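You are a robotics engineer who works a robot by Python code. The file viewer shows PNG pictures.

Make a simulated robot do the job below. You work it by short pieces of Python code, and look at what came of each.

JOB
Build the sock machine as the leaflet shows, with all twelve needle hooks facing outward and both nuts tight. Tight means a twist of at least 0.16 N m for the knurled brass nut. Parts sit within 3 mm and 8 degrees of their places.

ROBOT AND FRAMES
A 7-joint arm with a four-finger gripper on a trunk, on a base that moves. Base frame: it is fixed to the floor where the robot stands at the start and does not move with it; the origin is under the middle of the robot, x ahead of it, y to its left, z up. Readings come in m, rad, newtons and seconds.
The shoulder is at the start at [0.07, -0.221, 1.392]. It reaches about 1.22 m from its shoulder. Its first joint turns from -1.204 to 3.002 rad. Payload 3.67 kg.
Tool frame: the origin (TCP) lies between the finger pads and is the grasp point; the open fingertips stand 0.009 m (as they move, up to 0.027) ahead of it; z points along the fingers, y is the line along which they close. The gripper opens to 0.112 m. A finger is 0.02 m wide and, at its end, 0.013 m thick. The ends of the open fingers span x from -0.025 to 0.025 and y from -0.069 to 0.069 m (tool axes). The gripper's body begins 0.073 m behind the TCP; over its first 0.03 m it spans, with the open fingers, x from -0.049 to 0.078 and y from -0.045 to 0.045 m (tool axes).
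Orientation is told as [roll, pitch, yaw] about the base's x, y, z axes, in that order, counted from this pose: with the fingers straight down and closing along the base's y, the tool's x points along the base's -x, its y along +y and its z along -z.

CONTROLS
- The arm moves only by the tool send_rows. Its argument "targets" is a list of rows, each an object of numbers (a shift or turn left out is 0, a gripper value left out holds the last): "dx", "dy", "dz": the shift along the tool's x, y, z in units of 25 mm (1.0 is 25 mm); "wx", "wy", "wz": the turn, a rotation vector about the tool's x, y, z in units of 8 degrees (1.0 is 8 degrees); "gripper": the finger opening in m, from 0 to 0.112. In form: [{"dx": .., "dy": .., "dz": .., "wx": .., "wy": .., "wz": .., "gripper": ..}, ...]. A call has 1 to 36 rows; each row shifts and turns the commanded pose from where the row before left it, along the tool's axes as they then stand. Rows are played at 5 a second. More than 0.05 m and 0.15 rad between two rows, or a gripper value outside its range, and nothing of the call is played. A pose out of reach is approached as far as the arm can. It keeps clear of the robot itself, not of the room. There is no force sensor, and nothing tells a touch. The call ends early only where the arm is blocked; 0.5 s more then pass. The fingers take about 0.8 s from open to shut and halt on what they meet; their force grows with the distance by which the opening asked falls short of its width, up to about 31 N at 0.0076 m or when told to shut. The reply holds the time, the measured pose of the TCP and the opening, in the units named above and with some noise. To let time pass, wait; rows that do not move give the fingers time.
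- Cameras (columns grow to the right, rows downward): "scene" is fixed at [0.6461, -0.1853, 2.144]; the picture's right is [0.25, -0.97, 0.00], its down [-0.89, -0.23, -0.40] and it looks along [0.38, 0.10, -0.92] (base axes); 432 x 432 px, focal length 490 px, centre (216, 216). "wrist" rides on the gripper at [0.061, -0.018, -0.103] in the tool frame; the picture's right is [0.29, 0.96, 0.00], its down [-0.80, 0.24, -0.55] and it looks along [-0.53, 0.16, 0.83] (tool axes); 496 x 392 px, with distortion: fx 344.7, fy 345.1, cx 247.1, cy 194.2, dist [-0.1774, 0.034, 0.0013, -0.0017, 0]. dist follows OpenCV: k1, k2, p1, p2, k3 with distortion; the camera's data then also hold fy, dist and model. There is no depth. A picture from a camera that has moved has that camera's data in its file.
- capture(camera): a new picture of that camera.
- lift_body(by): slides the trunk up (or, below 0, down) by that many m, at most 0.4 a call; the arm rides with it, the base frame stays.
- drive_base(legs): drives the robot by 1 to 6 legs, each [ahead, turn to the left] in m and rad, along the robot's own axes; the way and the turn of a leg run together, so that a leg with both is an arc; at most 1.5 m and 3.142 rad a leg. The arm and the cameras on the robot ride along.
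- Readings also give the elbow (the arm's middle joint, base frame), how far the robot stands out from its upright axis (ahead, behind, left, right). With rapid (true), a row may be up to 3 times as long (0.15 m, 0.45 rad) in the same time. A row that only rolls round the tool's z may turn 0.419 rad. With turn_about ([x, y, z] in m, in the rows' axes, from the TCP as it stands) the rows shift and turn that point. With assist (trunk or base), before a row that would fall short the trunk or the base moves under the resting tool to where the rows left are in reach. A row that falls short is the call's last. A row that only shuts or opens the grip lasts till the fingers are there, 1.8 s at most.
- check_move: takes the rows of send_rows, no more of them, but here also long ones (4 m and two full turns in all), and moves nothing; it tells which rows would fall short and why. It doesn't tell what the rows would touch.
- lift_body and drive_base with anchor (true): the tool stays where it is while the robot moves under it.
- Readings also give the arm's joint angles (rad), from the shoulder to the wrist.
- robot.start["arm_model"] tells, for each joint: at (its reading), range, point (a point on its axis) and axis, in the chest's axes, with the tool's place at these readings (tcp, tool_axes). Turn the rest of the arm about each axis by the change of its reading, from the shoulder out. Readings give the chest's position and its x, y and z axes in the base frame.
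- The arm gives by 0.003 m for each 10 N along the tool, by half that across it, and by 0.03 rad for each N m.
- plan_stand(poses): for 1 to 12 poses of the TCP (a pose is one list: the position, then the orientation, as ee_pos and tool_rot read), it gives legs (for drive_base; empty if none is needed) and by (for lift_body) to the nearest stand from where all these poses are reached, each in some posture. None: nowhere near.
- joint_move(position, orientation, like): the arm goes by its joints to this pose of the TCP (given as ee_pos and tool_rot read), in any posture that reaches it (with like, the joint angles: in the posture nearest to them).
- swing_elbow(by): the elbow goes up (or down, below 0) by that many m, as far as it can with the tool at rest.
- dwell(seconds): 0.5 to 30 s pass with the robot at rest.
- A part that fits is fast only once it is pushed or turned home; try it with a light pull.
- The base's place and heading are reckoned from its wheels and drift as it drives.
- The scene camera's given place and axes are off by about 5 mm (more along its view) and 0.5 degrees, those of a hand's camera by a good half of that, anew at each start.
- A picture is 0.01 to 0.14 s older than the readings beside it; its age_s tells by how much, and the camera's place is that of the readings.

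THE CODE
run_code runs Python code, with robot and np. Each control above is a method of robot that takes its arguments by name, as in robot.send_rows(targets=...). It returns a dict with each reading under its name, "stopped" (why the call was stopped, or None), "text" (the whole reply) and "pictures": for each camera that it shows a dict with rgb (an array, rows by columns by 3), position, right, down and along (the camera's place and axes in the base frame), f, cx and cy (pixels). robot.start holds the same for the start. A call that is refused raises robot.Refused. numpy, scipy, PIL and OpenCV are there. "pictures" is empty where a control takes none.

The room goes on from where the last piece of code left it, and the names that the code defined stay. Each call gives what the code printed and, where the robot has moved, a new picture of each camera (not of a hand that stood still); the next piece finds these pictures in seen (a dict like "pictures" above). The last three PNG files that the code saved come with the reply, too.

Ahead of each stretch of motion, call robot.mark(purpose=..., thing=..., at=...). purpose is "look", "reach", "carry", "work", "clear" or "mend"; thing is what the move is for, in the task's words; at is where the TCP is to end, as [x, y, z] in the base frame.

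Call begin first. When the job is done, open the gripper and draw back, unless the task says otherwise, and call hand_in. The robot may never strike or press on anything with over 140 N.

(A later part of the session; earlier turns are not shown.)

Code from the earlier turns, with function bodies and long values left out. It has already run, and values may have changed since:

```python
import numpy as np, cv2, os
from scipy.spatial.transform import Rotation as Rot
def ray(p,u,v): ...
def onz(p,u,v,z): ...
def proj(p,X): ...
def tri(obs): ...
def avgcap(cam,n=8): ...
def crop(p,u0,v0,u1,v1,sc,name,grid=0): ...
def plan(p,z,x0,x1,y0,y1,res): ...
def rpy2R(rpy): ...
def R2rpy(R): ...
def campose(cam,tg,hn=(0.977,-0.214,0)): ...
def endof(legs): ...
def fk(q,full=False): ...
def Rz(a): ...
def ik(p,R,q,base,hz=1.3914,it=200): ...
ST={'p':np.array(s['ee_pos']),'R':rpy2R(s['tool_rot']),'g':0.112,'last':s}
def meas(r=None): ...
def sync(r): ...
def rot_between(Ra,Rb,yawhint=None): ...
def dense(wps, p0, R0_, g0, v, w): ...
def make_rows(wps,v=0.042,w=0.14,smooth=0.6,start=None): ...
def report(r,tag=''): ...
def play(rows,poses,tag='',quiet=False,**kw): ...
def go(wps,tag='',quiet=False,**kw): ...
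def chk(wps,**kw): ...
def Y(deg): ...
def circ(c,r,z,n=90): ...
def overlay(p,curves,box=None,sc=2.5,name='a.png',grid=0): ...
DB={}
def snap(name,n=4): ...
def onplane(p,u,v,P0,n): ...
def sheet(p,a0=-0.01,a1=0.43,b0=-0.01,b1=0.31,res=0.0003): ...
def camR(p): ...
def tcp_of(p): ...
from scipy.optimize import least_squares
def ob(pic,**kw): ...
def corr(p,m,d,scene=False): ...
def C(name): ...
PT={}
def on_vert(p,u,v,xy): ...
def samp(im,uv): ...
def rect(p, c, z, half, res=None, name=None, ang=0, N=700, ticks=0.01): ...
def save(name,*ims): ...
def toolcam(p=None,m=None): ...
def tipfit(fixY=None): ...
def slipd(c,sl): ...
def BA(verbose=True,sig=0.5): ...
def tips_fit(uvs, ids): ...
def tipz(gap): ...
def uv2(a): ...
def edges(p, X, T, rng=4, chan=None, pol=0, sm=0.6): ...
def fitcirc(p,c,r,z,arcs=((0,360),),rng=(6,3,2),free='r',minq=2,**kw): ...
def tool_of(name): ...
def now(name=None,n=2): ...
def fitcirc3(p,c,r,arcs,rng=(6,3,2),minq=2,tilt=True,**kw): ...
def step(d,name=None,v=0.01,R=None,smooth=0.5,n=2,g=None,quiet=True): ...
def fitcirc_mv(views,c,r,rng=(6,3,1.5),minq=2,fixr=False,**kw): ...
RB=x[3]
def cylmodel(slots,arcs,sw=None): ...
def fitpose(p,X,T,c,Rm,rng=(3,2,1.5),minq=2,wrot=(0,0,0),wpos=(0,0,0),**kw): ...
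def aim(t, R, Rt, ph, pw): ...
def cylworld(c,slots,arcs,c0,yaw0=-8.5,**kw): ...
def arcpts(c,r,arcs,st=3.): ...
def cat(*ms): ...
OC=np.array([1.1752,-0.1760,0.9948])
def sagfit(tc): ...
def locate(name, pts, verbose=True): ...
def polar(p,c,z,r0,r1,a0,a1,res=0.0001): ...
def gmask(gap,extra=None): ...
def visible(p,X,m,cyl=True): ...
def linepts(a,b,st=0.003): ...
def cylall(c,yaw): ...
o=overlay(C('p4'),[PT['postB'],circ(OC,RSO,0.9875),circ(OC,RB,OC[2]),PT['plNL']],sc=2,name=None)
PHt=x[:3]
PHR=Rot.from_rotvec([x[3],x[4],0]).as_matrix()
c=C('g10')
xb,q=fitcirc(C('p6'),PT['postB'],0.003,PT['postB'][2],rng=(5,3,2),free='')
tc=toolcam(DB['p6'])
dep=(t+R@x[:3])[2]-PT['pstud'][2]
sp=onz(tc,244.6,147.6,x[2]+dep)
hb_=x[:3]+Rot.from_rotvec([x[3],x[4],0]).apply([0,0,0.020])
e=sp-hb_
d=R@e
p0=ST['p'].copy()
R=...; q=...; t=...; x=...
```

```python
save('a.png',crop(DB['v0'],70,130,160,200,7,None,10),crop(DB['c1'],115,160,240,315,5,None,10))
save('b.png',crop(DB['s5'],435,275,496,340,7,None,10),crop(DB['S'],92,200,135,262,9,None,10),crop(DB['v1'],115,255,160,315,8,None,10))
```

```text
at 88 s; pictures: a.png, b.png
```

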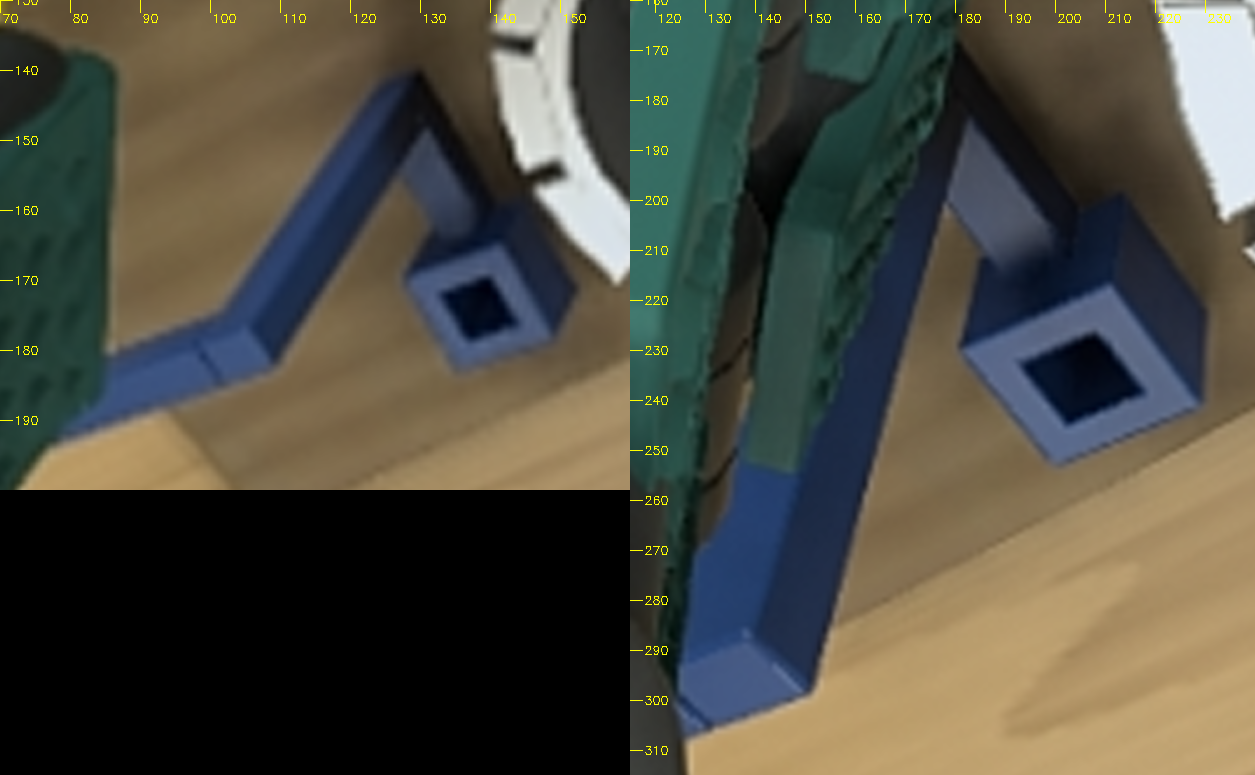

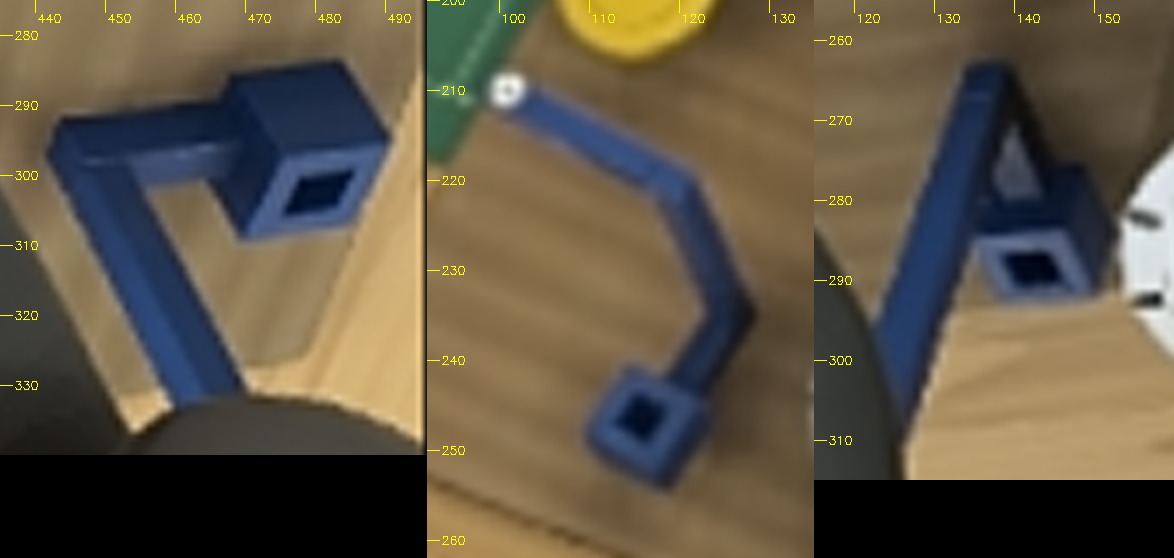

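```python
ob('c1',blue=(205.6,235.6),b1=(181.2,229.2),b2=(211.4,216.8),b3=(229.6,240.6),b4=(200.4,253),k1=(138.4,285.8),k2=(151.4,298.4),ktop=(138,295.6))
ob('v0',b1=(127.9,169.3),b2=(141.7,164.3),b3=(149.4,178.3),b4=(135.6,183.1),k1=(104.4,175.7),k2=(109.6,182),ktop=(104,181.6))
ob('s5',blue=(480.4,302.3),b2=(475.1,296.7),b3=(490.7,295),b4=(484.3,307.6),b1=(469.4,309.3),postA=(217,20.3))
ob('S',ktop=(120,220.4))
n,sd=BA()
for k in ('blue','b1','b2','b3','b4','k1','k2','ktop','cstud','pstud','boss'): print(k,PT[k])
print('eye',onz(C('S'),100.9,210,PT['ktop'][2]))
print('block foot',on_vert(C('c1'),213.6,198.6,PT['b2']),on_vert(C('s5'),467.4,285.7,PT['b2']),'arm top',on_vert(C('c1'),182.8,183.5,PT['k2']))
print('hole',[onz(C('c1'),115+(x_-630)/5,160+y_/5,PT['blue'][2]) for x_,y_ in [(1022,362),(1098,332),(1145,394),(1068,425)]])
save('a.png',crop(DB['g1'],118,162,152,208,14,None,10),crop(DB['v1'],260,76,286,102,14,None,10),crop(DB['L2'],0,0,10,10,1,None),sheet(DB['L1'],0.305,0.41,0.005,0.095,res=0.00014))
```

```text
cam in tool [ 0.0565 -0.0169 -0.0962] [-0.1008 -0.0715  0.1309] sd [0.2813 0.4776 0.7135] [0.1253 0.1059 0.0631] slip [-0.0004 -0.0015 -0.0004] tip [0.0562 0.009 ]
S rms 0.18 worst ktop 0.68 [-1.1 -1.8  8.8] [ 0.12 -0.12 -0.55]
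c1 rms 0.14 worst b2 0.38 [ 0.7  0.  -0. ] [-0.02 -0.04 -0.02]
g1 rms 0.23 worst pstud 0.52 [-0.3 -0.6 -0.1] [-0.06  0.03  0.03]
g10 rms 0.39 worst postB 0.61 [ 0.1 -0.7  0.3] [0.01 0.03 0.  ]
g2 rms 0.09 worst earR 0.13 [-0.1  0.4  0.1] [ 0.02  0.01 -0.02]
g8 rms 0.26 worst pstud 0.48 [-0.3  0.1  0. ] [ 0.01 -0.01  0.01]
g9 rms 0.20 worst plNL 0.29 [-0.1 -0.5  0.1] [-0.    0.02  0.01]
p0 rms 0.69 worst postB 1.36 [ 0.   0.4 -0.2] [-0.01 -0.   -0.02]
p1 rms 0.18 worst pinion 0.21 [-1.   0.4  0.2] [0.02 0.04 0.01]
s1 rms 0.32 worst plNL 0.82 [ 0.5  1.  -0.9] [ 0.01 -0.07 -0.02]
s2 rms 0.05 worst earR 0.07 [-0.1 -0.1 -0. ] [-0.01  0.01 -0.  ]
s5 rms 0.25 worst b4 0.58 [ 0.5 -0.3  0.3] [ 0.01 -0.02  0.1 ]
v0 rms 0.32 worst k1 0.94 [ 0.1 -0.1 -0.3] [-0.02 -0.01 -0.  ]
v1 rms 0.19 worst boss 0.46 [-0.1  0.1  0.4] [0.02 0.03 0.01]
blue [1.0173 0.1833 0.9107]
b1 [1.0339 0.1908 0.9117]
b2 [1.0259 0.1684 0.9094]
b3 [1.0019 0.1743 0.9103]
b4 [1.0093 0.1977 0.9121]
k1 [1.0656 0.1622 1.002 ]
k2 [1.056  0.1655 1.0011]
ktop [1.0604 0.1706 0.9996]
cstud [ 1.2816 -0.1918  0.9434]
pstud [ 1.1909 -0.0704  0.9419]
boss [ 1.1755 -0.1758  0.9359]
eye [1.0765 0.2258 0.9996]
block foot (np.float64(0.8874389200061534), np.float64(4.552323724668557e-05)) (np.float64(0.8878427496623591), np.float64(0.0013056038881287047)) arm top (np.float64(0.9040350181650277), np.float64(0.0002107733211680222))
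hole [array([1.0255, 0.1875, 0.9107]), array([1.0218, 0.1754, 0.9107]), array([1.0091, 0.1789, 0.9107]), array([1.0128, 0.1916, 0.9107])]
at 88 s; pictures: a.png
```

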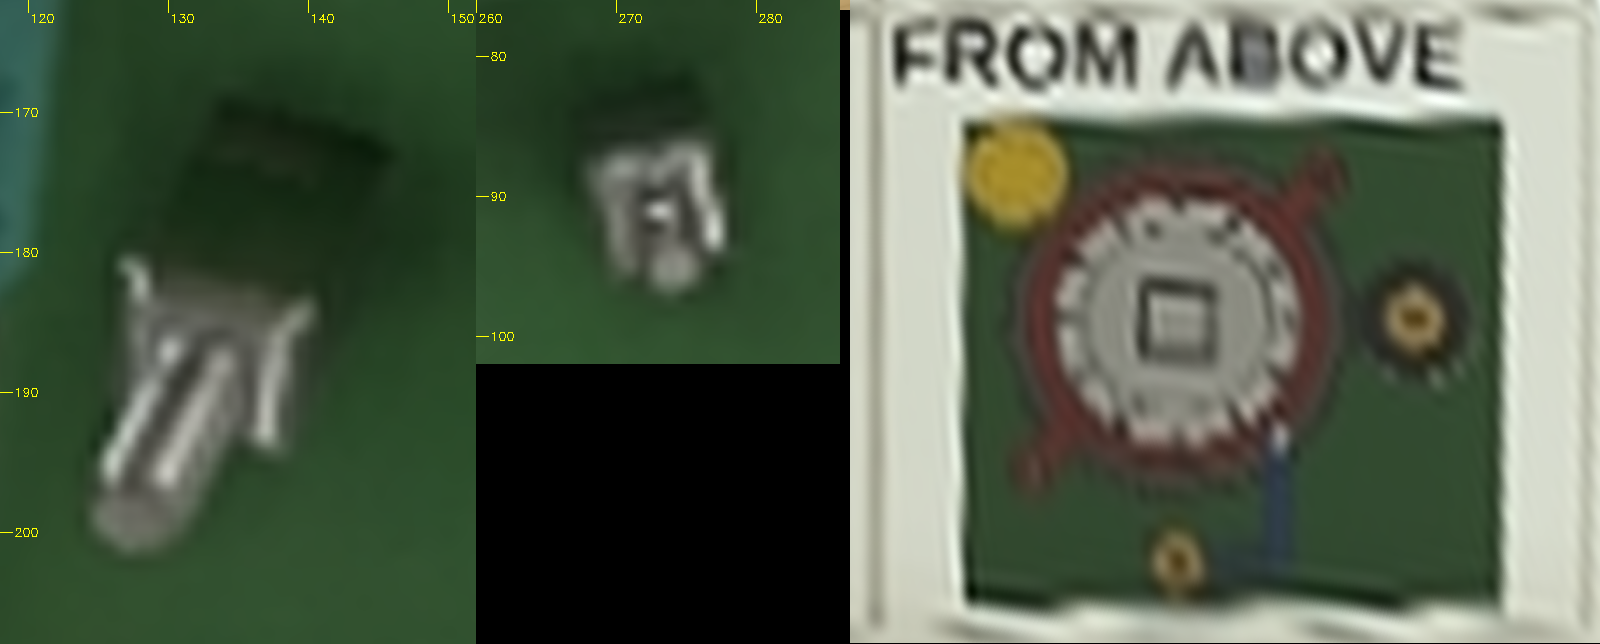

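```python
ft=[(908,387),(811,351),(707,316),(607,280),(514,245),(420,210)];ff=[(911,470),(817,436),(721,401),(628,366),(535,333),(444,297)]
nt=[(855,497),(756,458),(655,421),(556,387),(460,346),(361,313)];nf=[(862,574),(764,538),(668,503),(574,467),(480,432),(386,398)]
sS=lambda a:(70+a[0]/7,120+a[1]/7)
for nm,a,b,c_ in (('f0top',ft[0],(109,274),(145.6,194)),('f0foot',ff[0],(134,223),(158.8,171.2)),('n0top',nt[0],(176,279),(160.8,223.6)),('n0foot',nf[0],(189,227),(171.2,198.4))):
    print(nm,tri([(C('S'),*sS(a)),(C('p0'),*b),(C('v1'),*c_)]))
for i in range(6): print(i,onz(C('S'),*sS(ff[i]),0.922),onz(C('S'),*sS(nf[i]),0.922))
```

```text
f0top (array([1.2407, 0.0058, 0.987 ]), [0.0005164890033588144, 0.0005809988145605135, 0.0003699661175903182])
f0foot (array([1.2371, 0.0048, 0.9247]), [0.0005063999791816079, 0.0008342339287158324, 0.0012637513024840617])
n0top (array([1.1903, 0.0133, 0.9866]), [0.0006882693889169536, 0.0009113923298587076, 0.0005629936760799683])
n0foot (array([1.1881, 0.0121, 0.9247]), [0.0005568785920424148, 0.000609655730137983, 0.0009714820357383731])
0 [1.2383 0.0058 0.922 ] [1.1891 0.0131 0.922 ]
1 [1.2442 0.0464 0.922 ] [1.1952 0.055  0.922 ]
2 [1.2504 0.0883 0.922 ] [1.2011 0.0964 0.922 ]
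3 [1.2569 0.1294 0.922 ] [1.2076 0.1375 0.922 ]
4 [1.2626 0.1707 0.922 ] [1.2138 0.1789 0.922 ]
5 [1.2699 0.2119 0.922 ] [1.2196 0.2206 0.922 ]
at 88 s; pictures: none, as the robot has not moved
```

```python
robot.mark(purpose='clear',thing='pinion',at=[1.191,-0.07,1.04])
p0=ST['p'].copy()
go([dict(p=p0+[0,0,0.003],g=0.064,n=2),dict(p=p0+[0,0,0.03],v=0.02)],quiet=True,smooth=0.4)
KT=np.array([1.0604,0.1706,1.000]);pg=KT+0.015*uv2(73.6)
robot.mark(purpose='reach',thing='blue yarn carrier',at=[float(pg[0]),float(pg[1]),1.014])
r=go([dict(p=p0+[0,0,0.105]),dict(p=[pg[0]+0.01,pg[1]-0.02,1.06],R=Y(73.6),g=0.04),dict(p=[pg[0],pg[1],1.042],v=0.015)]);t,R=now('k1',6);print((t-ST['p'])*1e3)
overlay(C('k1'),[PT[k] for k in ('b1','b2','b3','b4','ktop')]+[[1.0765,0.2258,1.0]],grid=50);
```

```text
t=93.0 pos [1.0627 0.1855 1.0413] rpy° [ 0.06  0.   73.57] gap 0.0401 err mm [-1.9  0.5 -0.7] rot° [ 0.02  0.05 -0.03] q [ 2.31 -0.17 -0.03  2.02  0.46 -0.32 -1.12]  
[-0.7501  0.593  -0.549 ]
at 93 s; pictures: scene, wrist, a.png
```

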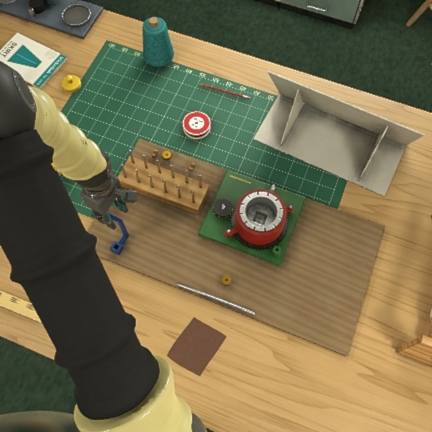

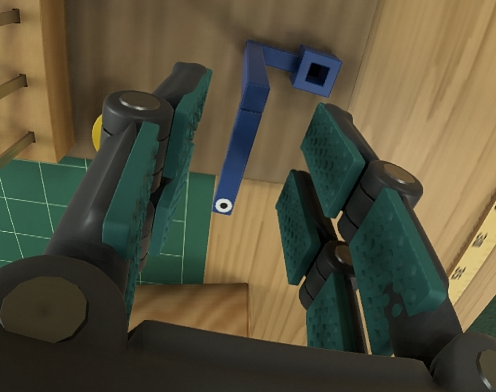

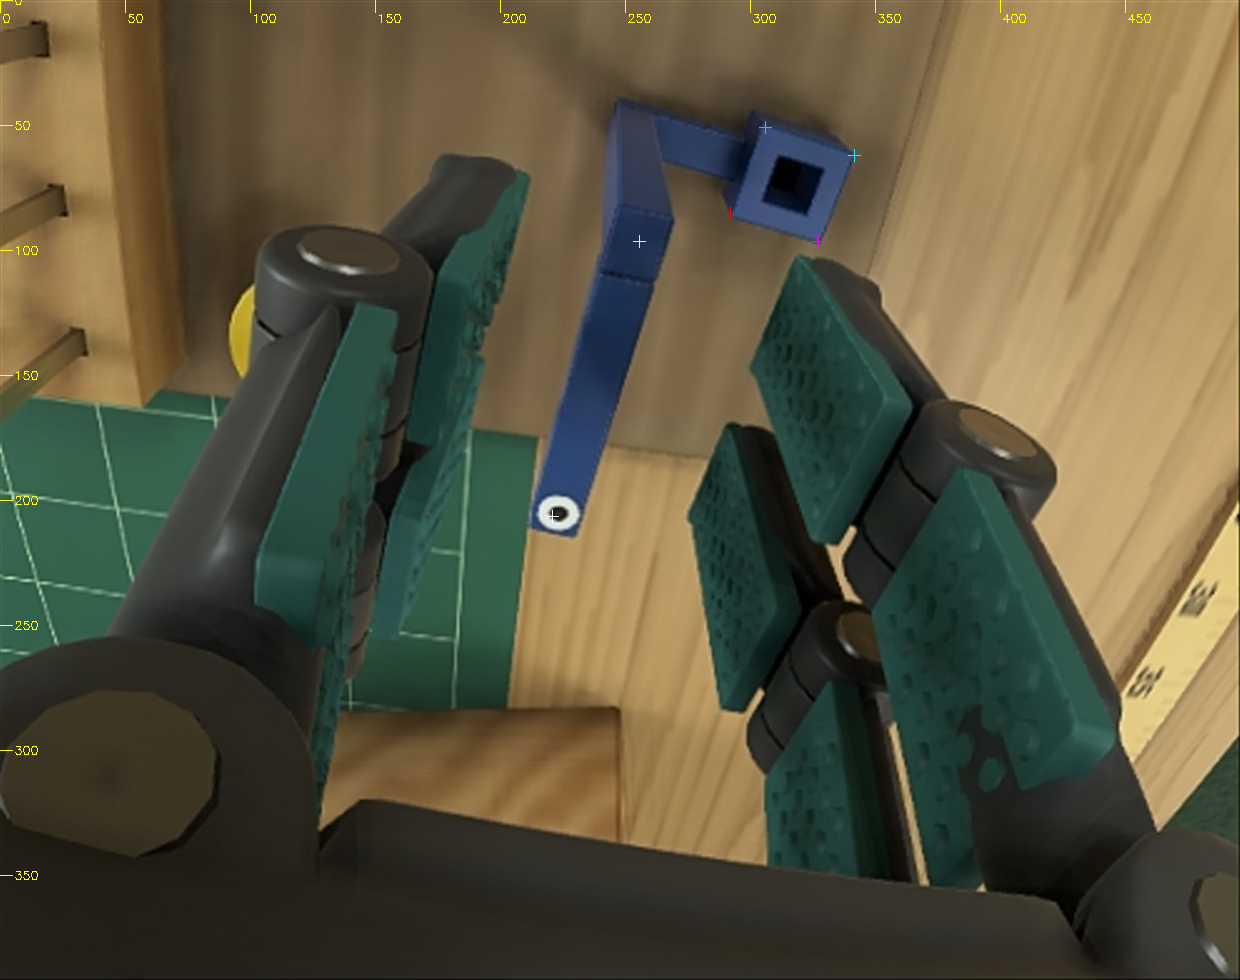

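```python
def sq(c,h,st=0.002,sides=(0,1,2,3)):
    P=[np.array(c)+np.array([a*h,b*h,0]) for a,b in ((1,1),(-1,1),(-1,-1),(1,-1))]
    return cat(*[linepts(P[i],P[(i+1)%4],st) for i in sides])
def carrier(par,sides=(0,1,2,3)):
    hb,hh,ca,w,H,eb=par
    return cat(sq([0,0,0],hb,sides=sides),sq([0,0,0],hh,0.0012),linepts([ca-w,0.008,H],[ca-w,0.062,H]),linepts([ca+w,0.008,H],[ca+w,0.062,H]),arcpts([ca,eb,H+0.0005],0.0036,((0,360),),20))
par=np.array([0.0125,0.0065,0.045,0.0042,0.0895,0.057]);x=np.r_[PT['blue'],np.radians(-16.4),par]
views=[(C('k1'),None),(C('c1'),'block'),(C('v0'),None),(C('s5'),'block')]
def cmod(x):
    X,T=carrier(x[4:]);Rm=Rz(x[3]);return X@Rm.T+x[:3],T@Rm.T
for g in (3,2,1.5):
    X,T=cmod(x);E=[]
    for c,md in views:
        m,n_,q=edges(c,X,T,g);ok=q>1.5
        if md: ok&=X[:,2]<0.95
        if c is views[2][0]: ok&=proj(c,X)[:,0]>90
        E.append((c,m,n_,ok))
    rr=least_squares(lambda x:np.concatenate([((proj(c,cmod(x)[0])-m)*n_).sum(1)[ok] for c,m,n_,ok in E]),x,x_scale=1e-3,loss='cauchy',f_scale=0.4);x=rr.x
print(x[:3],np.degrees(x[3]),x[4:]*1e3,np.median(np.abs(rr.fun)))
KX=x.copy();X,T=cmod(x)
o=crop(C('k1'),200,25,360,225,4,None)
for uv in (proj(C('k1'),X)-[200,25])*4: cv2.circle(o,tuple(np.round(uv).astype(int)),1,(255,255,0),-1)
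save('a.png',o)
```

```text
Traceback (most recent call last):
  File "code69", line 19, in <module>
    rr=least_squares(lambda x:np.concatenate([((proj(c,cmod(x)[0])-m)*n_).sum(1)[ok] for c,m,n_,ok in E]),x,x_scale=1e-3,loss='cauchy',f_scale=0.4);x=rr.x
  File "code69", line 19, in <lambda>
    rr=least_squares(lambda x:np.concatenate([((proj(c,cmod(x)[0])-m)*n_).sum(1)[ok] for c,m,n_,ok in E]),x,x_scale=1e-3,loss='cauchy',f_scale=0.4);x=rr.x
                                                ~~~~~~~~~~~~~~~~~~^~
ValueError: operands could not be broadcast together with shapes (146,2) (142,2)
at 93 s; pictures: none, as the robot has not moved
```

```python
def linepts(a,b,st=0.003,n=None):
    a=np.array(a,float);b=np.array(b,float);n=n or max(2,int(np.linalg.norm(b-a)/st));return a+np.linspace(0.1,0.9,n)[:,None]*(b-a),np.tile((b-a)/np.linalg.norm(b-a),(n,1))
def sq(c,h,n=10,sides=(0,1,2,3)):
    P=[np.array(c)+np.array([a*h,b*h,0]) for a,b in ((1,1),(-1,1),(-1,-1),(1,-1))]
    return cat(*[linepts(P[i],P[(i+1)%4],n=n) for i in sides])
def carrier(par,sides=(0,1,2,3)):
    hb,hh,ca,w,H,eb=par
    return cat(sq([0,0,0],hb,sides=sides),sq([0,0,0],hh,8),linepts([ca-w,0.008,H],[ca-w,0.062,H],n=16),linepts([ca+w,0.008,H],[ca+w,0.062,H],n=16),arcpts([ca,eb,H+0.0005],0.0036,((0,360),),20))
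x=np.r_[PT['blue'],np.radians(-16.4),par]
for g in (3,2,1.5):
    X,T=cmod(x);E=[]
    for c,md in views:
        m,n_,q=edges(c,X,T,g);ok=q>1.5
        if md: ok&=X[:,2]<0.95
        if c is views[2][0]: ok&=proj(c,X)[:,0]>90
        E.append((c,m,n_,ok))
    rr=least_squares(lambda x:np.concatenate([((proj(c,cmod(x)[0])-m)*n_).sum(1)[ok] for c,m,n_,ok in E]),x,x_scale=1e-3,loss='cauchy',f_scale=0.4);x=rr.x
print(x[:3],np.degrees(x[3]),x[4:]*1e3,np.median(np.abs(rr.fun)))
KX=x.copy();X,T=cmod(x)
def dots(c,X,box,sc):
    o=crop(c,*box,sc,None,20)
    for uv in (proj(c,X)-box[:2])*sc: cv2.circle(o,tuple(np.round(uv).astype(int)),1,(255,255,0),-1)
    return o
save('a.png',dots(C('k1'),X,(200,25,360,225),4))
```

```text
[1.0179 0.1827 0.9116] -15.240111187178117 [12.5108  6.5764 44.364   5.0139 87.5374 56.8101] 0.15468091856429372
at 93 s; pictures: a.png
```

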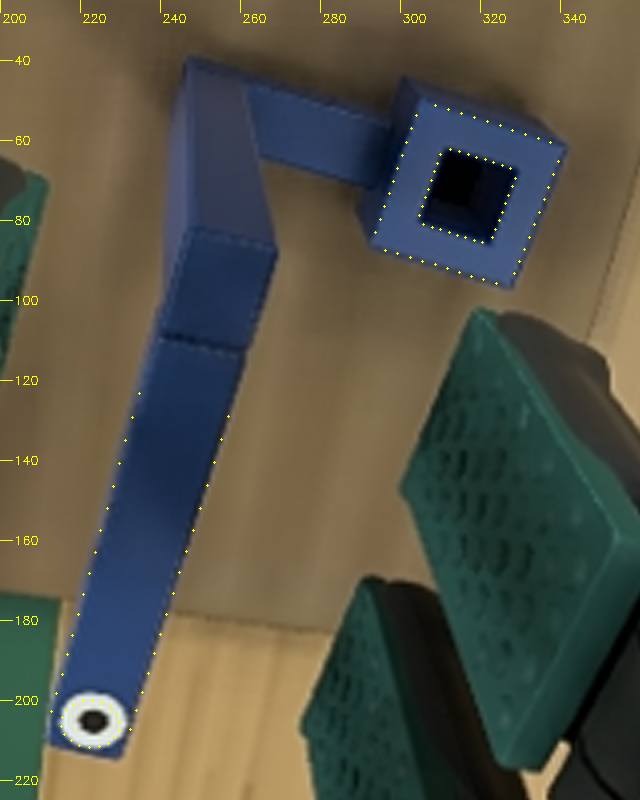

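```python
ya=np.degrees(KX[3]);KPAR=KX[4:].copy();KM=carrier(KPAR)
goal=KX[:3]+KPAR[2]*uv2(ya)+0.015*uv2(ya+90);goal[2]=0.999-0.016+tipz(0.01)
t,R=tool_of('k1');Rt=Y(ya+90)
t,R=step(goal-t,'k2',v=0.012,R=Rt,g=0.03);print((goal-t)*1e3)
cc,RR,q=fitpose(C('k2'),*KM,KX[:3],Rz(KX[3]),rng=(5,3,1.5),wrot=(1e3,1e3,0));print(cc,np.degrees(Rot.from_matrix(RR).as_rotvec()),q)
if abs(goal[2]-t[2])<0.003 and np.linalg.norm(cc[:2]-KX[:2])<0.003:
    r=go([dict(g=0.0,n=2),dict(n=1)],smooth=0);t,R=now('k3',4)
    tc=toolcam(DB['k3']);save('a.png',dots(tc,(KM[0]@RR.T+cc-t)@R,(180,25,380,265),3))
```

```text
[-0.9365 -0.5972  0.6281]
[1.0188 0.1832 0.9116] [ -0.0019  -0.0066 -15.1306] (92, 0.19)
 t=95.4 pos [1.0636 0.185  1.0096] rpy° [ 0.17  0.06 74.94] gap 0.0101 err mm [-1.8  0.  -0.1] rot° [-0.01  0.18  0.18] q [ 2.25 -0.15 -0.03  2.    0.45 -0.27 -1.13]
at 95 s; pictures: scene, wrist, a.png
```

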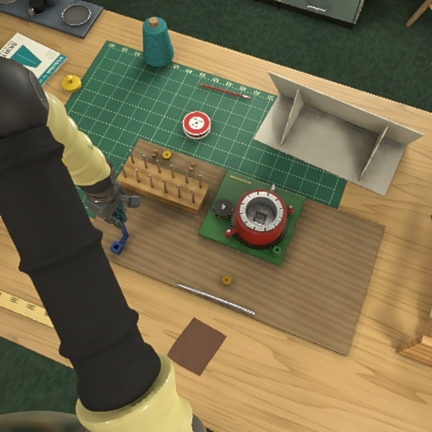

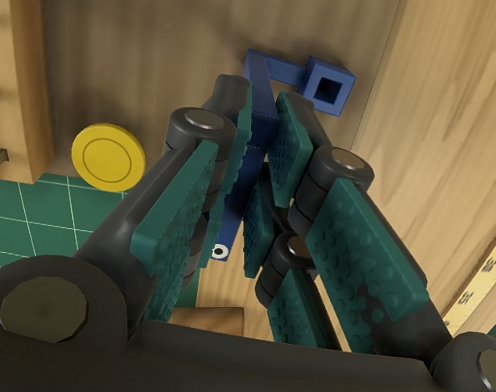

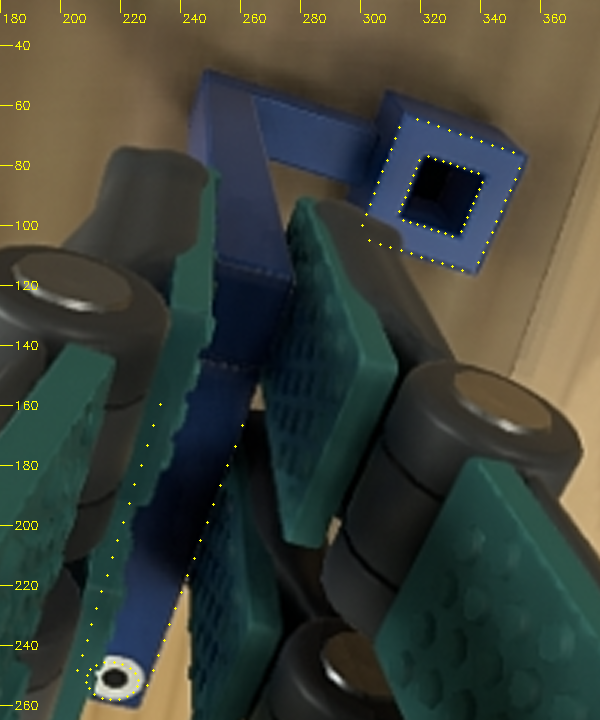

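```python
keep=np.r_[np.arange(0,10),np.arange(20,40),np.arange(40,72),np.arange(104,122)]
KMh=(KM[0][keep],KM[1][keep])
KHp=R.T@(cc-t);KHR=R.T@RR
KHp,KHR,q=fitpose(toolcam(DB['k3']),*KMh,KHp,KHR,rng=(3,1.5),wrot=(30,30,30));print(KHp,np.degrees(rot_between(Y(ya+90).T@Rz(KX[3]),KHR)),q)
Mw=Rz(np.radians(81.5));Rt=Mw@KHR.T;CS=PT['cstud'].copy()
pp=CS+[0,0,0.024+0.055]-Rt@KHp;print(pp,np.degrees(R2rpy(Rt)))
p0=ST['p'].copy();OFF=np.array([0.0003,0.0006,-0.0004])
wps=[dict(p=p0+[0,0,0.012],v=0.012),dict(p=p0+[0.005,-0.01,0.135],v=0.035),dict(p=np.r_[pp[:2],1.15]-OFF,R=Rt,v=0.04),dict(p=pp-OFF,v=0.014)]
chk(wps)
robot.mark(purpose='carry',thing='blue yarn carrier',at=[float(pp[0]),float(pp[1]),1.028])
r=go(wps);t,R=now('k4',6);print((t-ST['p'])*1e3)
a,b,q=fitpose(toolcam(DB['k4']),*KMh,KHp,KHR,rng=(5,3,1.5),wrot=(30,30,30));print(a,np.degrees(rot_between(KHR,b)),q)
overlay(C('k4'),[CS,PT['postA'],PT['pstud'],circ(OC,RB,OC[2]),PT['plFR']],grid=50);
```

```text
[0.0144 0.0442 0.0984] [ 0.42    0.4612 -0.1106] (69, 0.17)
[ 1.2749 -0.1453  1.1206] [  0.4205  -0.4608 171.3877]
22 rows: every row is in reach
 t=100.3 pos [ 1.2733 -0.1456  1.1209] rpy° [  0.46  -0.4  171.66] gap 0.0101 err mm [-1.3  0.3 -0.1] rot° [-0.05 -0.05  0.27] q [ 2.47  0.6  -0.2   1.74 -0.54 -0.66 -2.59]  
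[-0.2337  1.6007 -0.7753]
[0.0151 0.0436 0.0964] [-0.067  -2.4664  0.1229] (73, 0.13)
at 100 s; pictures: scene, wrist, a.png
```

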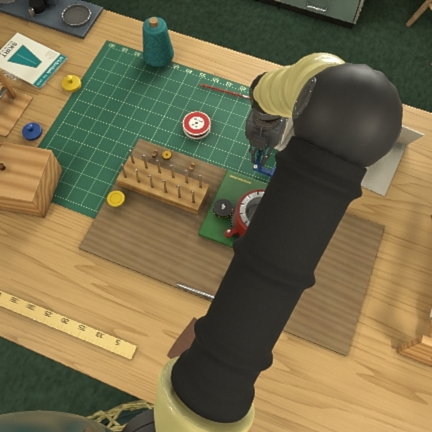

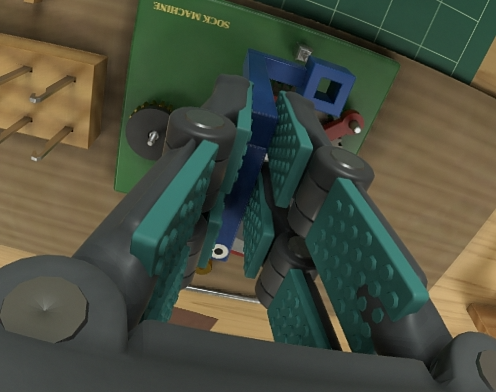

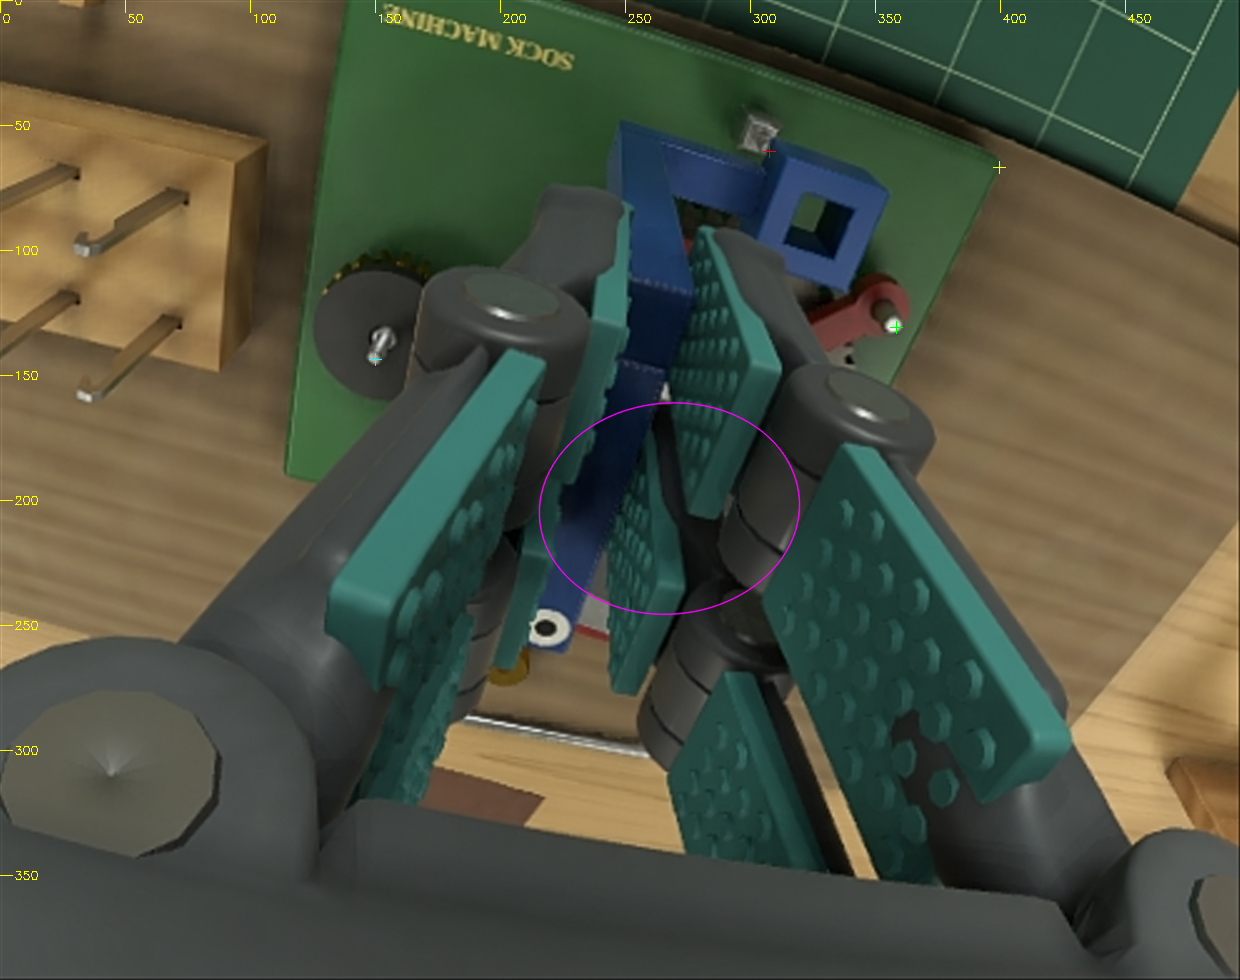

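```python
KR0=Y(ya+90).T@Rz(KX[3])
for nm in ('k3','k4'):
    a,b,q=fitpose(toolcam(DB[nm]),*KMh,np.array([0.0144,0.0442,0.0980]),KR0,rng=(2,1.5),wrot=(500,500,300));print(a,np.degrees(rot_between(KR0,b)),q)
KHp,KHR=a,b
save('a.png',crop(DB['k4'],290,35,365,145,8,None,10),crop(DB['k4'],135,120,165,155,10,None,10),crop(DB['k4'],20,55,90,170,7,None,10))
```

```text
[0.0145 0.0441 0.0982] [ 0.0096  0.0007 -0.63  ] (68, 0.15)
[0.0149 0.044  0.0976] [ 0.0138 -0.0063 -0.5528] (68, 0.16)
at 100 s; pictures: a.png
```

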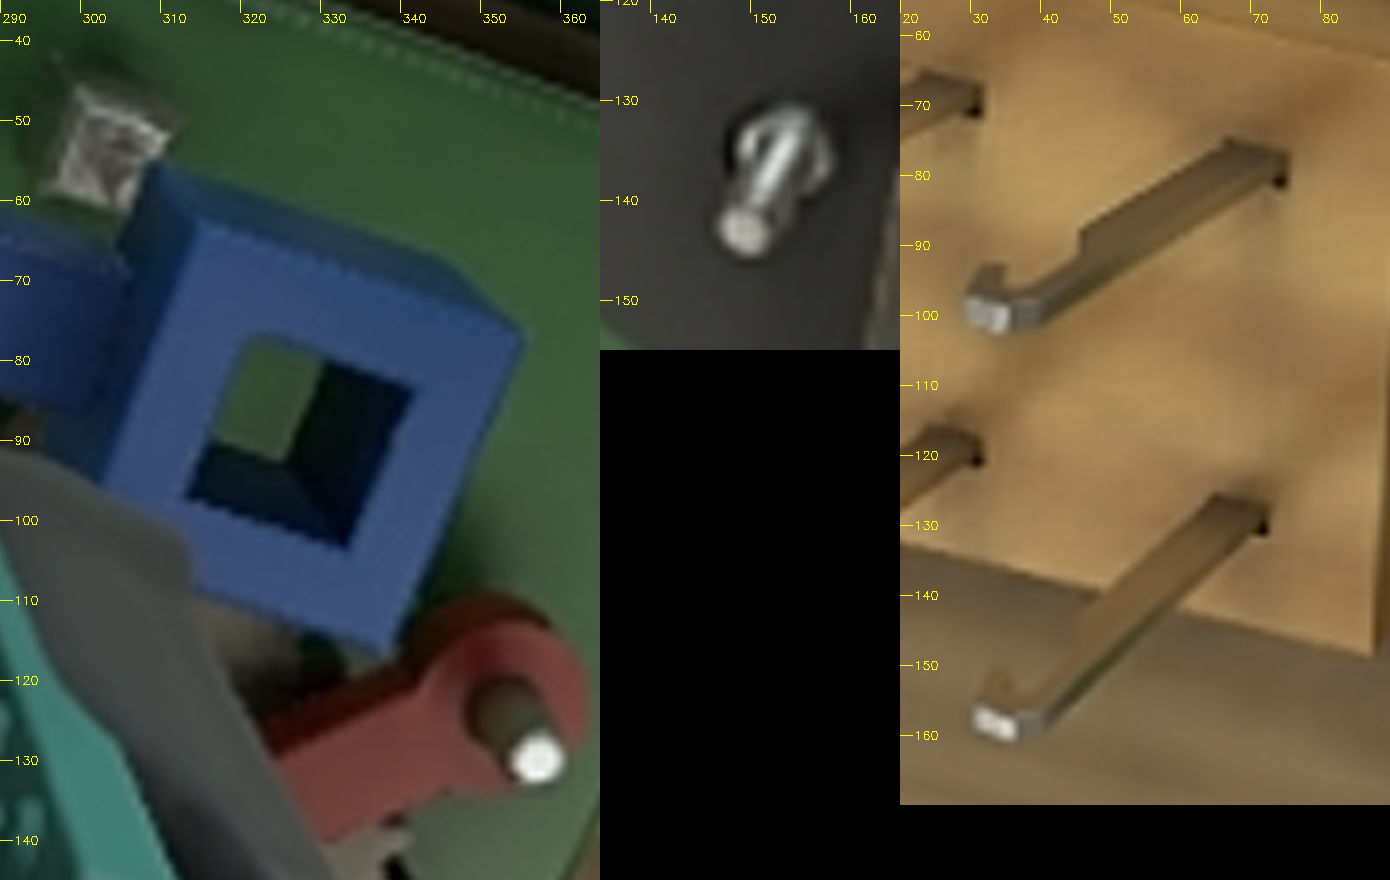

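```python
t,R=locate('k4',dict(pstud=(149.3,143),postA=(357,130)));c=C('k4')
print('sq post',on_vert(c,303.3,53.8,CS),onz(c,303.3,53.8,0.926),on_vert(C('g1'),132.9,187.5,CS),'size',np.linalg.norm(onz(c,299,46.5,.924)-onz(c,311.5,50.8,.924)))
KHp=np.array([0.0147,0.044,0.0979]);Rt=Mw@KHR.T
d,Rcmd=aim(t,R,Rt,KHp,np.r_[CS[:2],0.9434+0.004+0.024]);print(d);p0=ST['p'].copy()
r=go([dict(p=p0+d,R=Rcmd,v=0.015),dict(p=p0+d+[0,0,-0.017],v=0.005)]);t,R=now('k5',6);print((t-ST['p'])*1e3)
top=t+R@KHp;print('block top',top,(top-CS)*1e3)
c=C('k5');save('a.png',overlay(c,[CS,PT['postA'],circ(top,0.0025,CS[2])],box=(290,45,400,165),sc=7,grid=10,name=None),overlay(c,[PT['pstud']],box=(90,140,160,220),sc=7,grid=10,name=None))
```

```text
located [-0.1505 -0.4884  0.3403] [-0.0538  0.0291  0.0239]
sq post (np.float64(0.922648993716588), np.float64(0.0007210486181109696)) [ 1.2827 -0.1917  0.926 ] (np.float64(0.9269938195228213), np.float64(0.0004090847009580468)) size 0.011127809777481961
[-0.0001 -0.0011 -0.0513]
 t=102.5 pos [ 1.2739 -0.1459  1.0534] rpy° [  0.11  -0.06 171.03] gap 0.0101 err mm [-0.6  1.1  0.7] rot° [-0.1  -0.04  0.31] q [ 2.35  0.61 -0.18  1.72 -0.55 -0.56 -2.58]  
[ 0.1336  1.2967 -0.8205]
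block top [ 1.2819 -0.1918  0.9541] [ 0.2917  0.0199 10.6807]
at 103 s; pictures: scene, wrist, a.png
```

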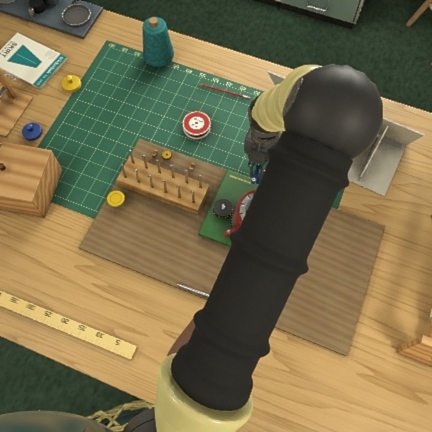

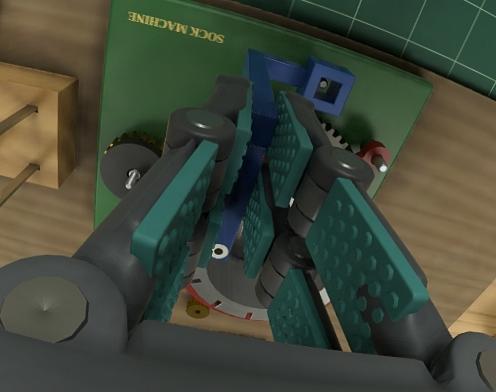

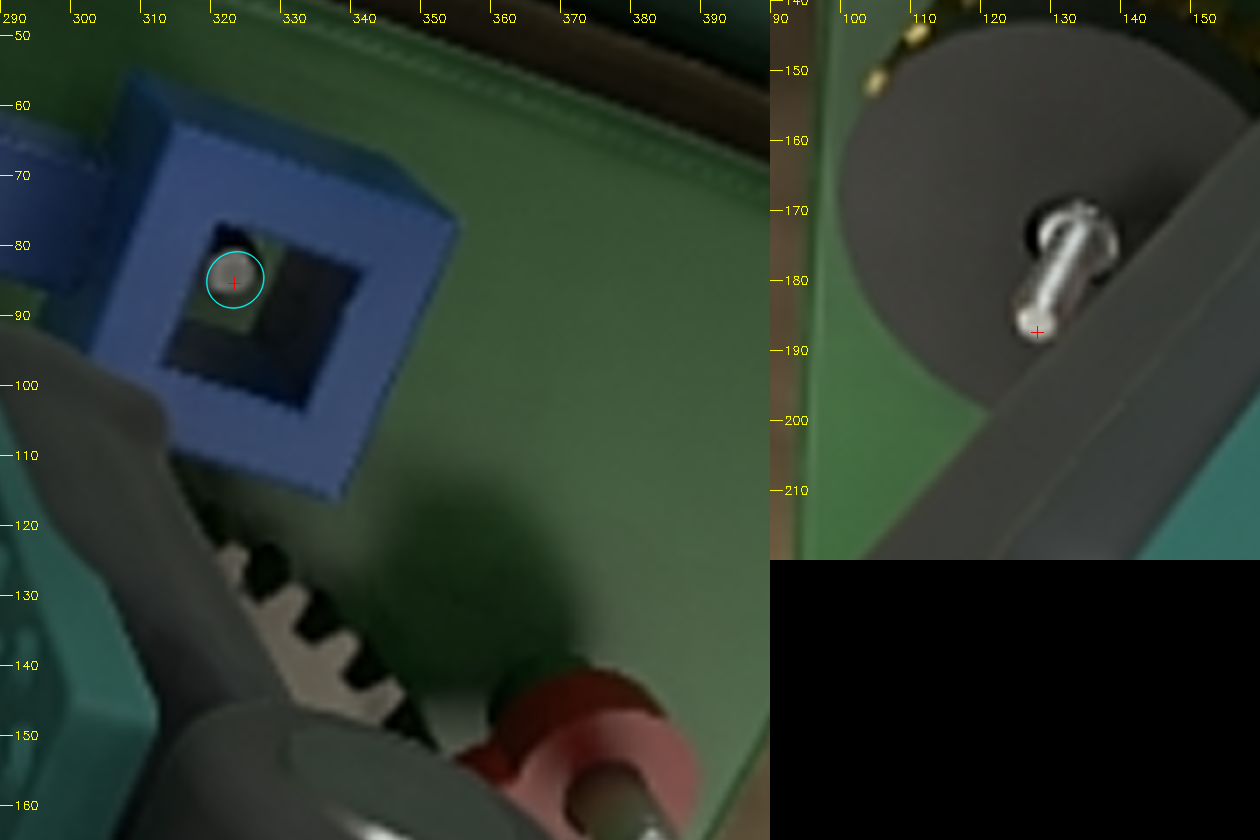

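```python
sp=onz(c,323,84,CS[2]);e=sp-top;e[2]=0;print(e*1e3);p0=ST['p'].copy()
r=go([dict(p=p0+e,n=1),dict(p=p0+e+[0,0,-0.009],v=0.004)],smooth=0.3);t,R=now('k6',4);print((t-ST['p'])*1e3)
a,b,q=fitpose(toolcam(DB['k6']),*KMh,KHp,KHR,rng=(3,1.5),wrot=(500,500,300));print(a,q)
if (t[2]+meas()[0][2])/2-ST['p'][2]<0.0012 and abs(a[2]-KHp[2])<0.0015:
    t,R=step([0,0,-0.018],'k7',v=0.006,n=4,quiet=False);print((t-ST['p'])*1e3)
    a,b,q=fitpose(toolcam(DB['k7']),*KMh,KHp,KHR,rng=(4,3,1.5),wrot=(500,500,300));print(a,q,'block top',t+R@a)
    crop(DB['k7'],230,30,400,165,5,'a.png',10)
```

```text
[0.5123 0.467  0.    ]
 t=103.8 pos [ 1.2743 -0.1463  1.0426] rpy° [  0.11   0.06 171.14] gap 0.0101 err mm [-0.7  0.3 -1.1] rot° [-0.12 -0.15  0.42] q [ 2.34  0.61 -0.17  1.72 -0.55 -0.55 -2.58]  
[-0.5386  1.8576 -1.8007]
[0.0148 0.0441 0.0979] (73, 0.17)
 t=104.9 pos [ 1.274  -0.1451  1.0273] rpy° [  0.23  -0.11 171.03] gap 0.0101 err mm [-1.   1.5  1.6] rot° [-0.21  0.04  0.31] q [ 2.31  0.61 -0.16  1.71 -0.55 -0.54 -2.58]  
[0.1509 1.7541 1.3842]
[0.0153 0.0435 0.0957] (61, 0.1) block top [ 1.2833 -0.1906  0.9316]
at 105 s; pictures: scene, wrist, a.png
```

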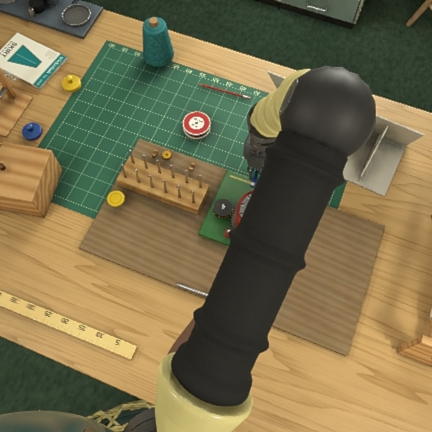

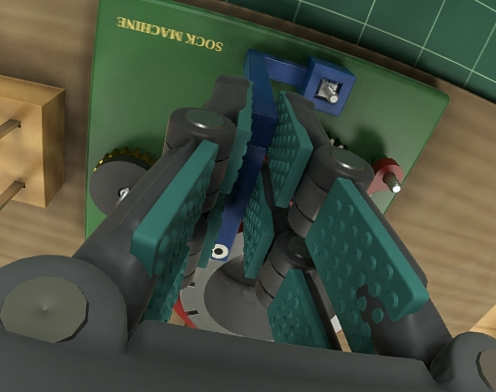

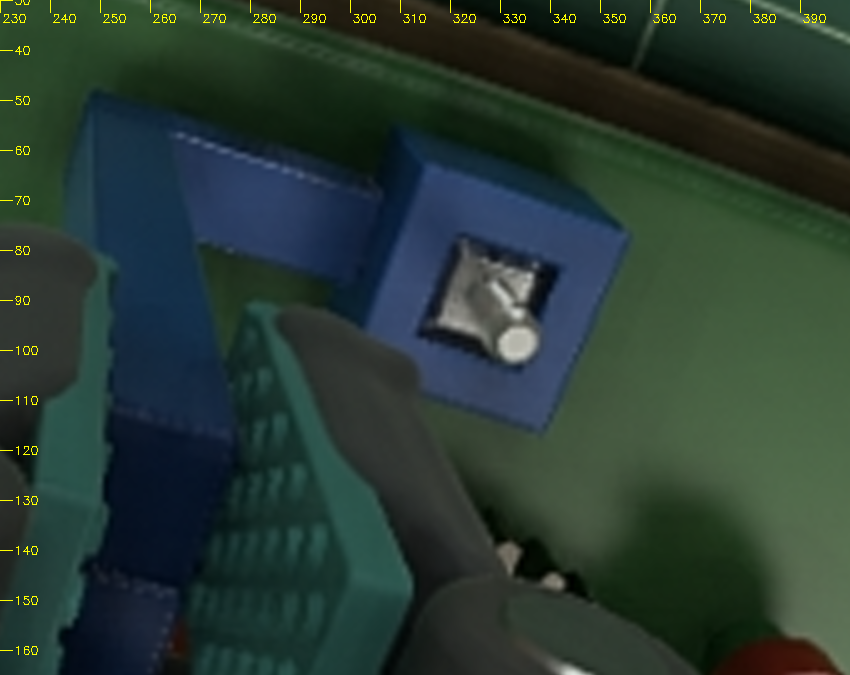

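```python
def onx(p,u,v,x):
    o,d=ray(p,u,v);return o+d*(x-o[0])/d[0]
tc=toolcam(DB['k7'])
for nm,uv in {'L knuckle ctr':(203,120.5),'L kn out':(167.5,120),'L kn in':(235,128),'L kn low':(200,107),'R knuckle ctr':(347.5,160),'R kn out':(374,176),'base ctr':(44,309),'base edge':(127,305),'base edge2':(50,255),'L tipback':(218,75),'L tip':(253,82),'R tipback':(313,102),'R tip':(280,91)}.items():
    print(nm,(onx(tc,*uv,0.025)*1e3).round(1))
print(onx(tc,44,309,0.03)*1e3)
crop(DB['k7'],0,60,496,392,2.8,'a.png',20)
print(tri([(C('S'),166.4,154.1),(C('s5'),256.4,332.5)]),PT['nut1'])
```

```text
L knuckle ctr [ 25.  -18.1 -20.7]
L kn out [ 25.  -25.6 -25.6]
L kn in [ 25.  -10.4 -20.1]
L kn low [ 25.  -19.8 -12.7]
R knuckle ctr [ 25.   19.2 -19.9]
R kn out [ 25.   25.3 -24.9]
base ctr [ 25.  -28.4 -76.4]
base edge [ 25.  -20.6 -73.6]
base edge2 [ 25.  -30.9 -69.5]
L tipback [ 25.  -17.7  21.6]
L tip [25.  -5.2 25.6]
R tipback [25.  17.4 23.5]
R tip [25.   4.9 24.5]
[ 30.     -26.5979 -79.5612]
(array([1.3302, 0.1326, 0.9022]), [0.0004561623493565321, 0.000456162349356362]) [ 1.0008 -0.126   0.9029]
at 105 s; pictures: a.png
```

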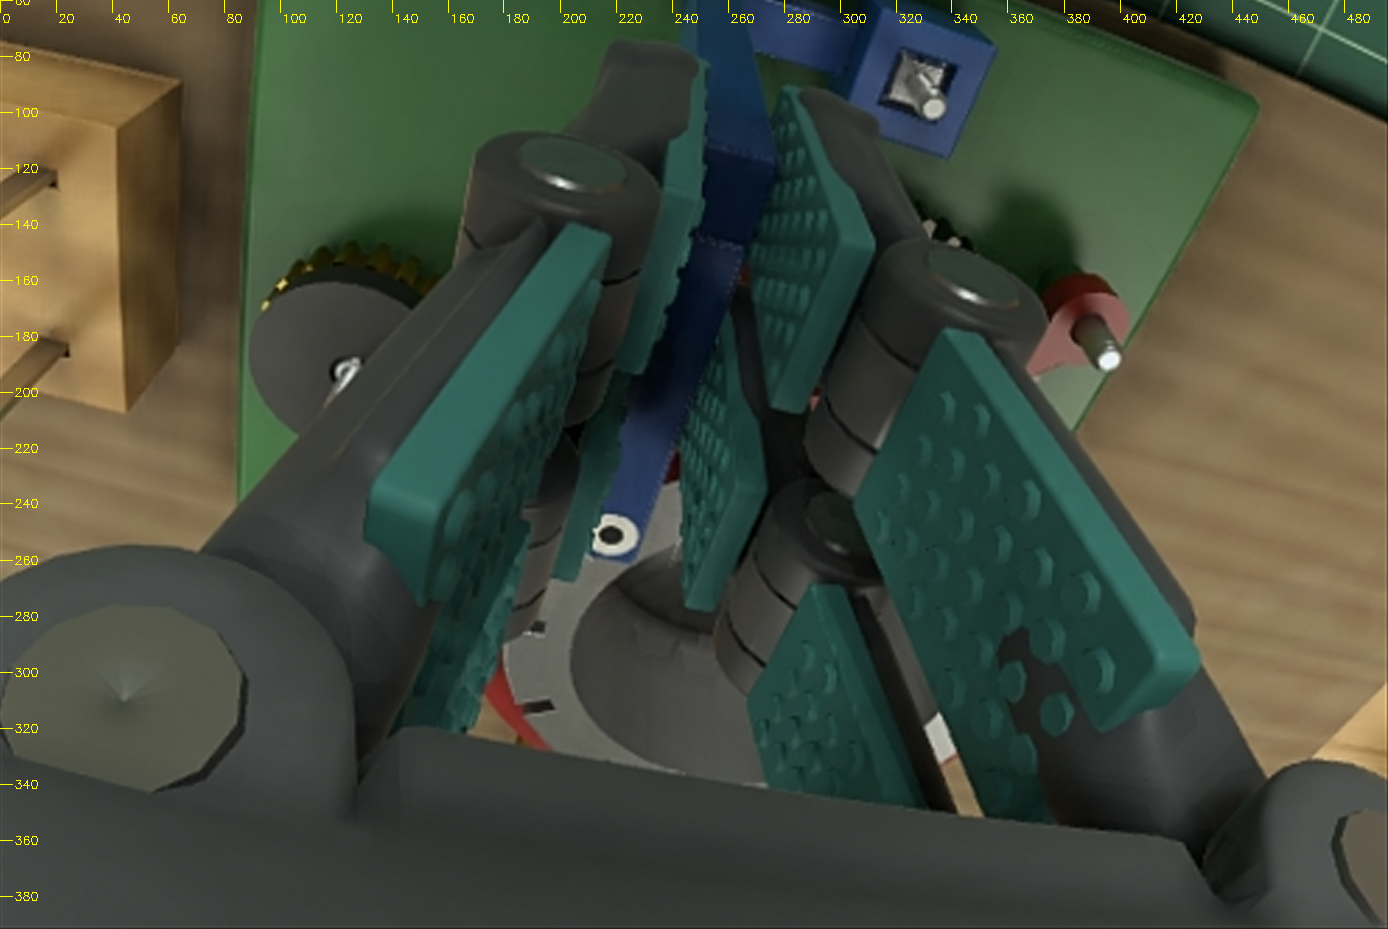

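```python
robot.mark(purpose='clear',thing='blue yarn carrier',at=[1.274,-0.145,1.07])
p0=ST['p'].copy()
go([dict(p=p0+[0,0,0.002],g=0.028,n=2),dict(p=p0+[0,0,0.03],v=0.02)],quiet=True,smooth=0.4)
N1=PT['nut1'].copy();XN=0.017;Rn=Y(168)
pg=N1-Rn@[XN,0,0]
robot.mark(purpose='reach',thing='knurled brass nut',at=[float(pg[0]),float(pg[1]),0.921])
r=go([dict(p=p0+[-0.02,0,0.055]),dict(p=[pg[0]+0.02,pg[1],1.06],R=Rn,g=0.04),dict(p=[pg[0],pg[1],0.99]),dict(p=[pg[0],pg[1],0.945],v=0.02)]);t,R=now('n1',6);print((t-ST['p'])*1e3)
c=C('n1');x,q=fitcirc(c,N1,0.003,N1[2],rng=(6,3,1.5));print(x,q)
save('a.png',overlay(c,[circ(x,x[2],N1[2]),circ(x,0.0125,N1[2]),circ(x,0.0125,0.889)],box=(205,35,305,135),sc=8,grid=10,name=None))
```

```text
t=110.1 pos [ 0.9821 -0.1221  0.9449] rpy° [  0.17  -0.11 168.28] gap 0.0397 err mm [-2.1  0.4 -0.1] rot° [-0.14  0.15  0.28] q [ 2.17  0.3  -0.32  2.33 -0.52  0.2  -2.34]  
[-1.2277  2.172   0.1772]
[ 1.     -0.1249  0.0033] (120, 0.04)
at 110 s; pictures: scene, wrist, a.png
```

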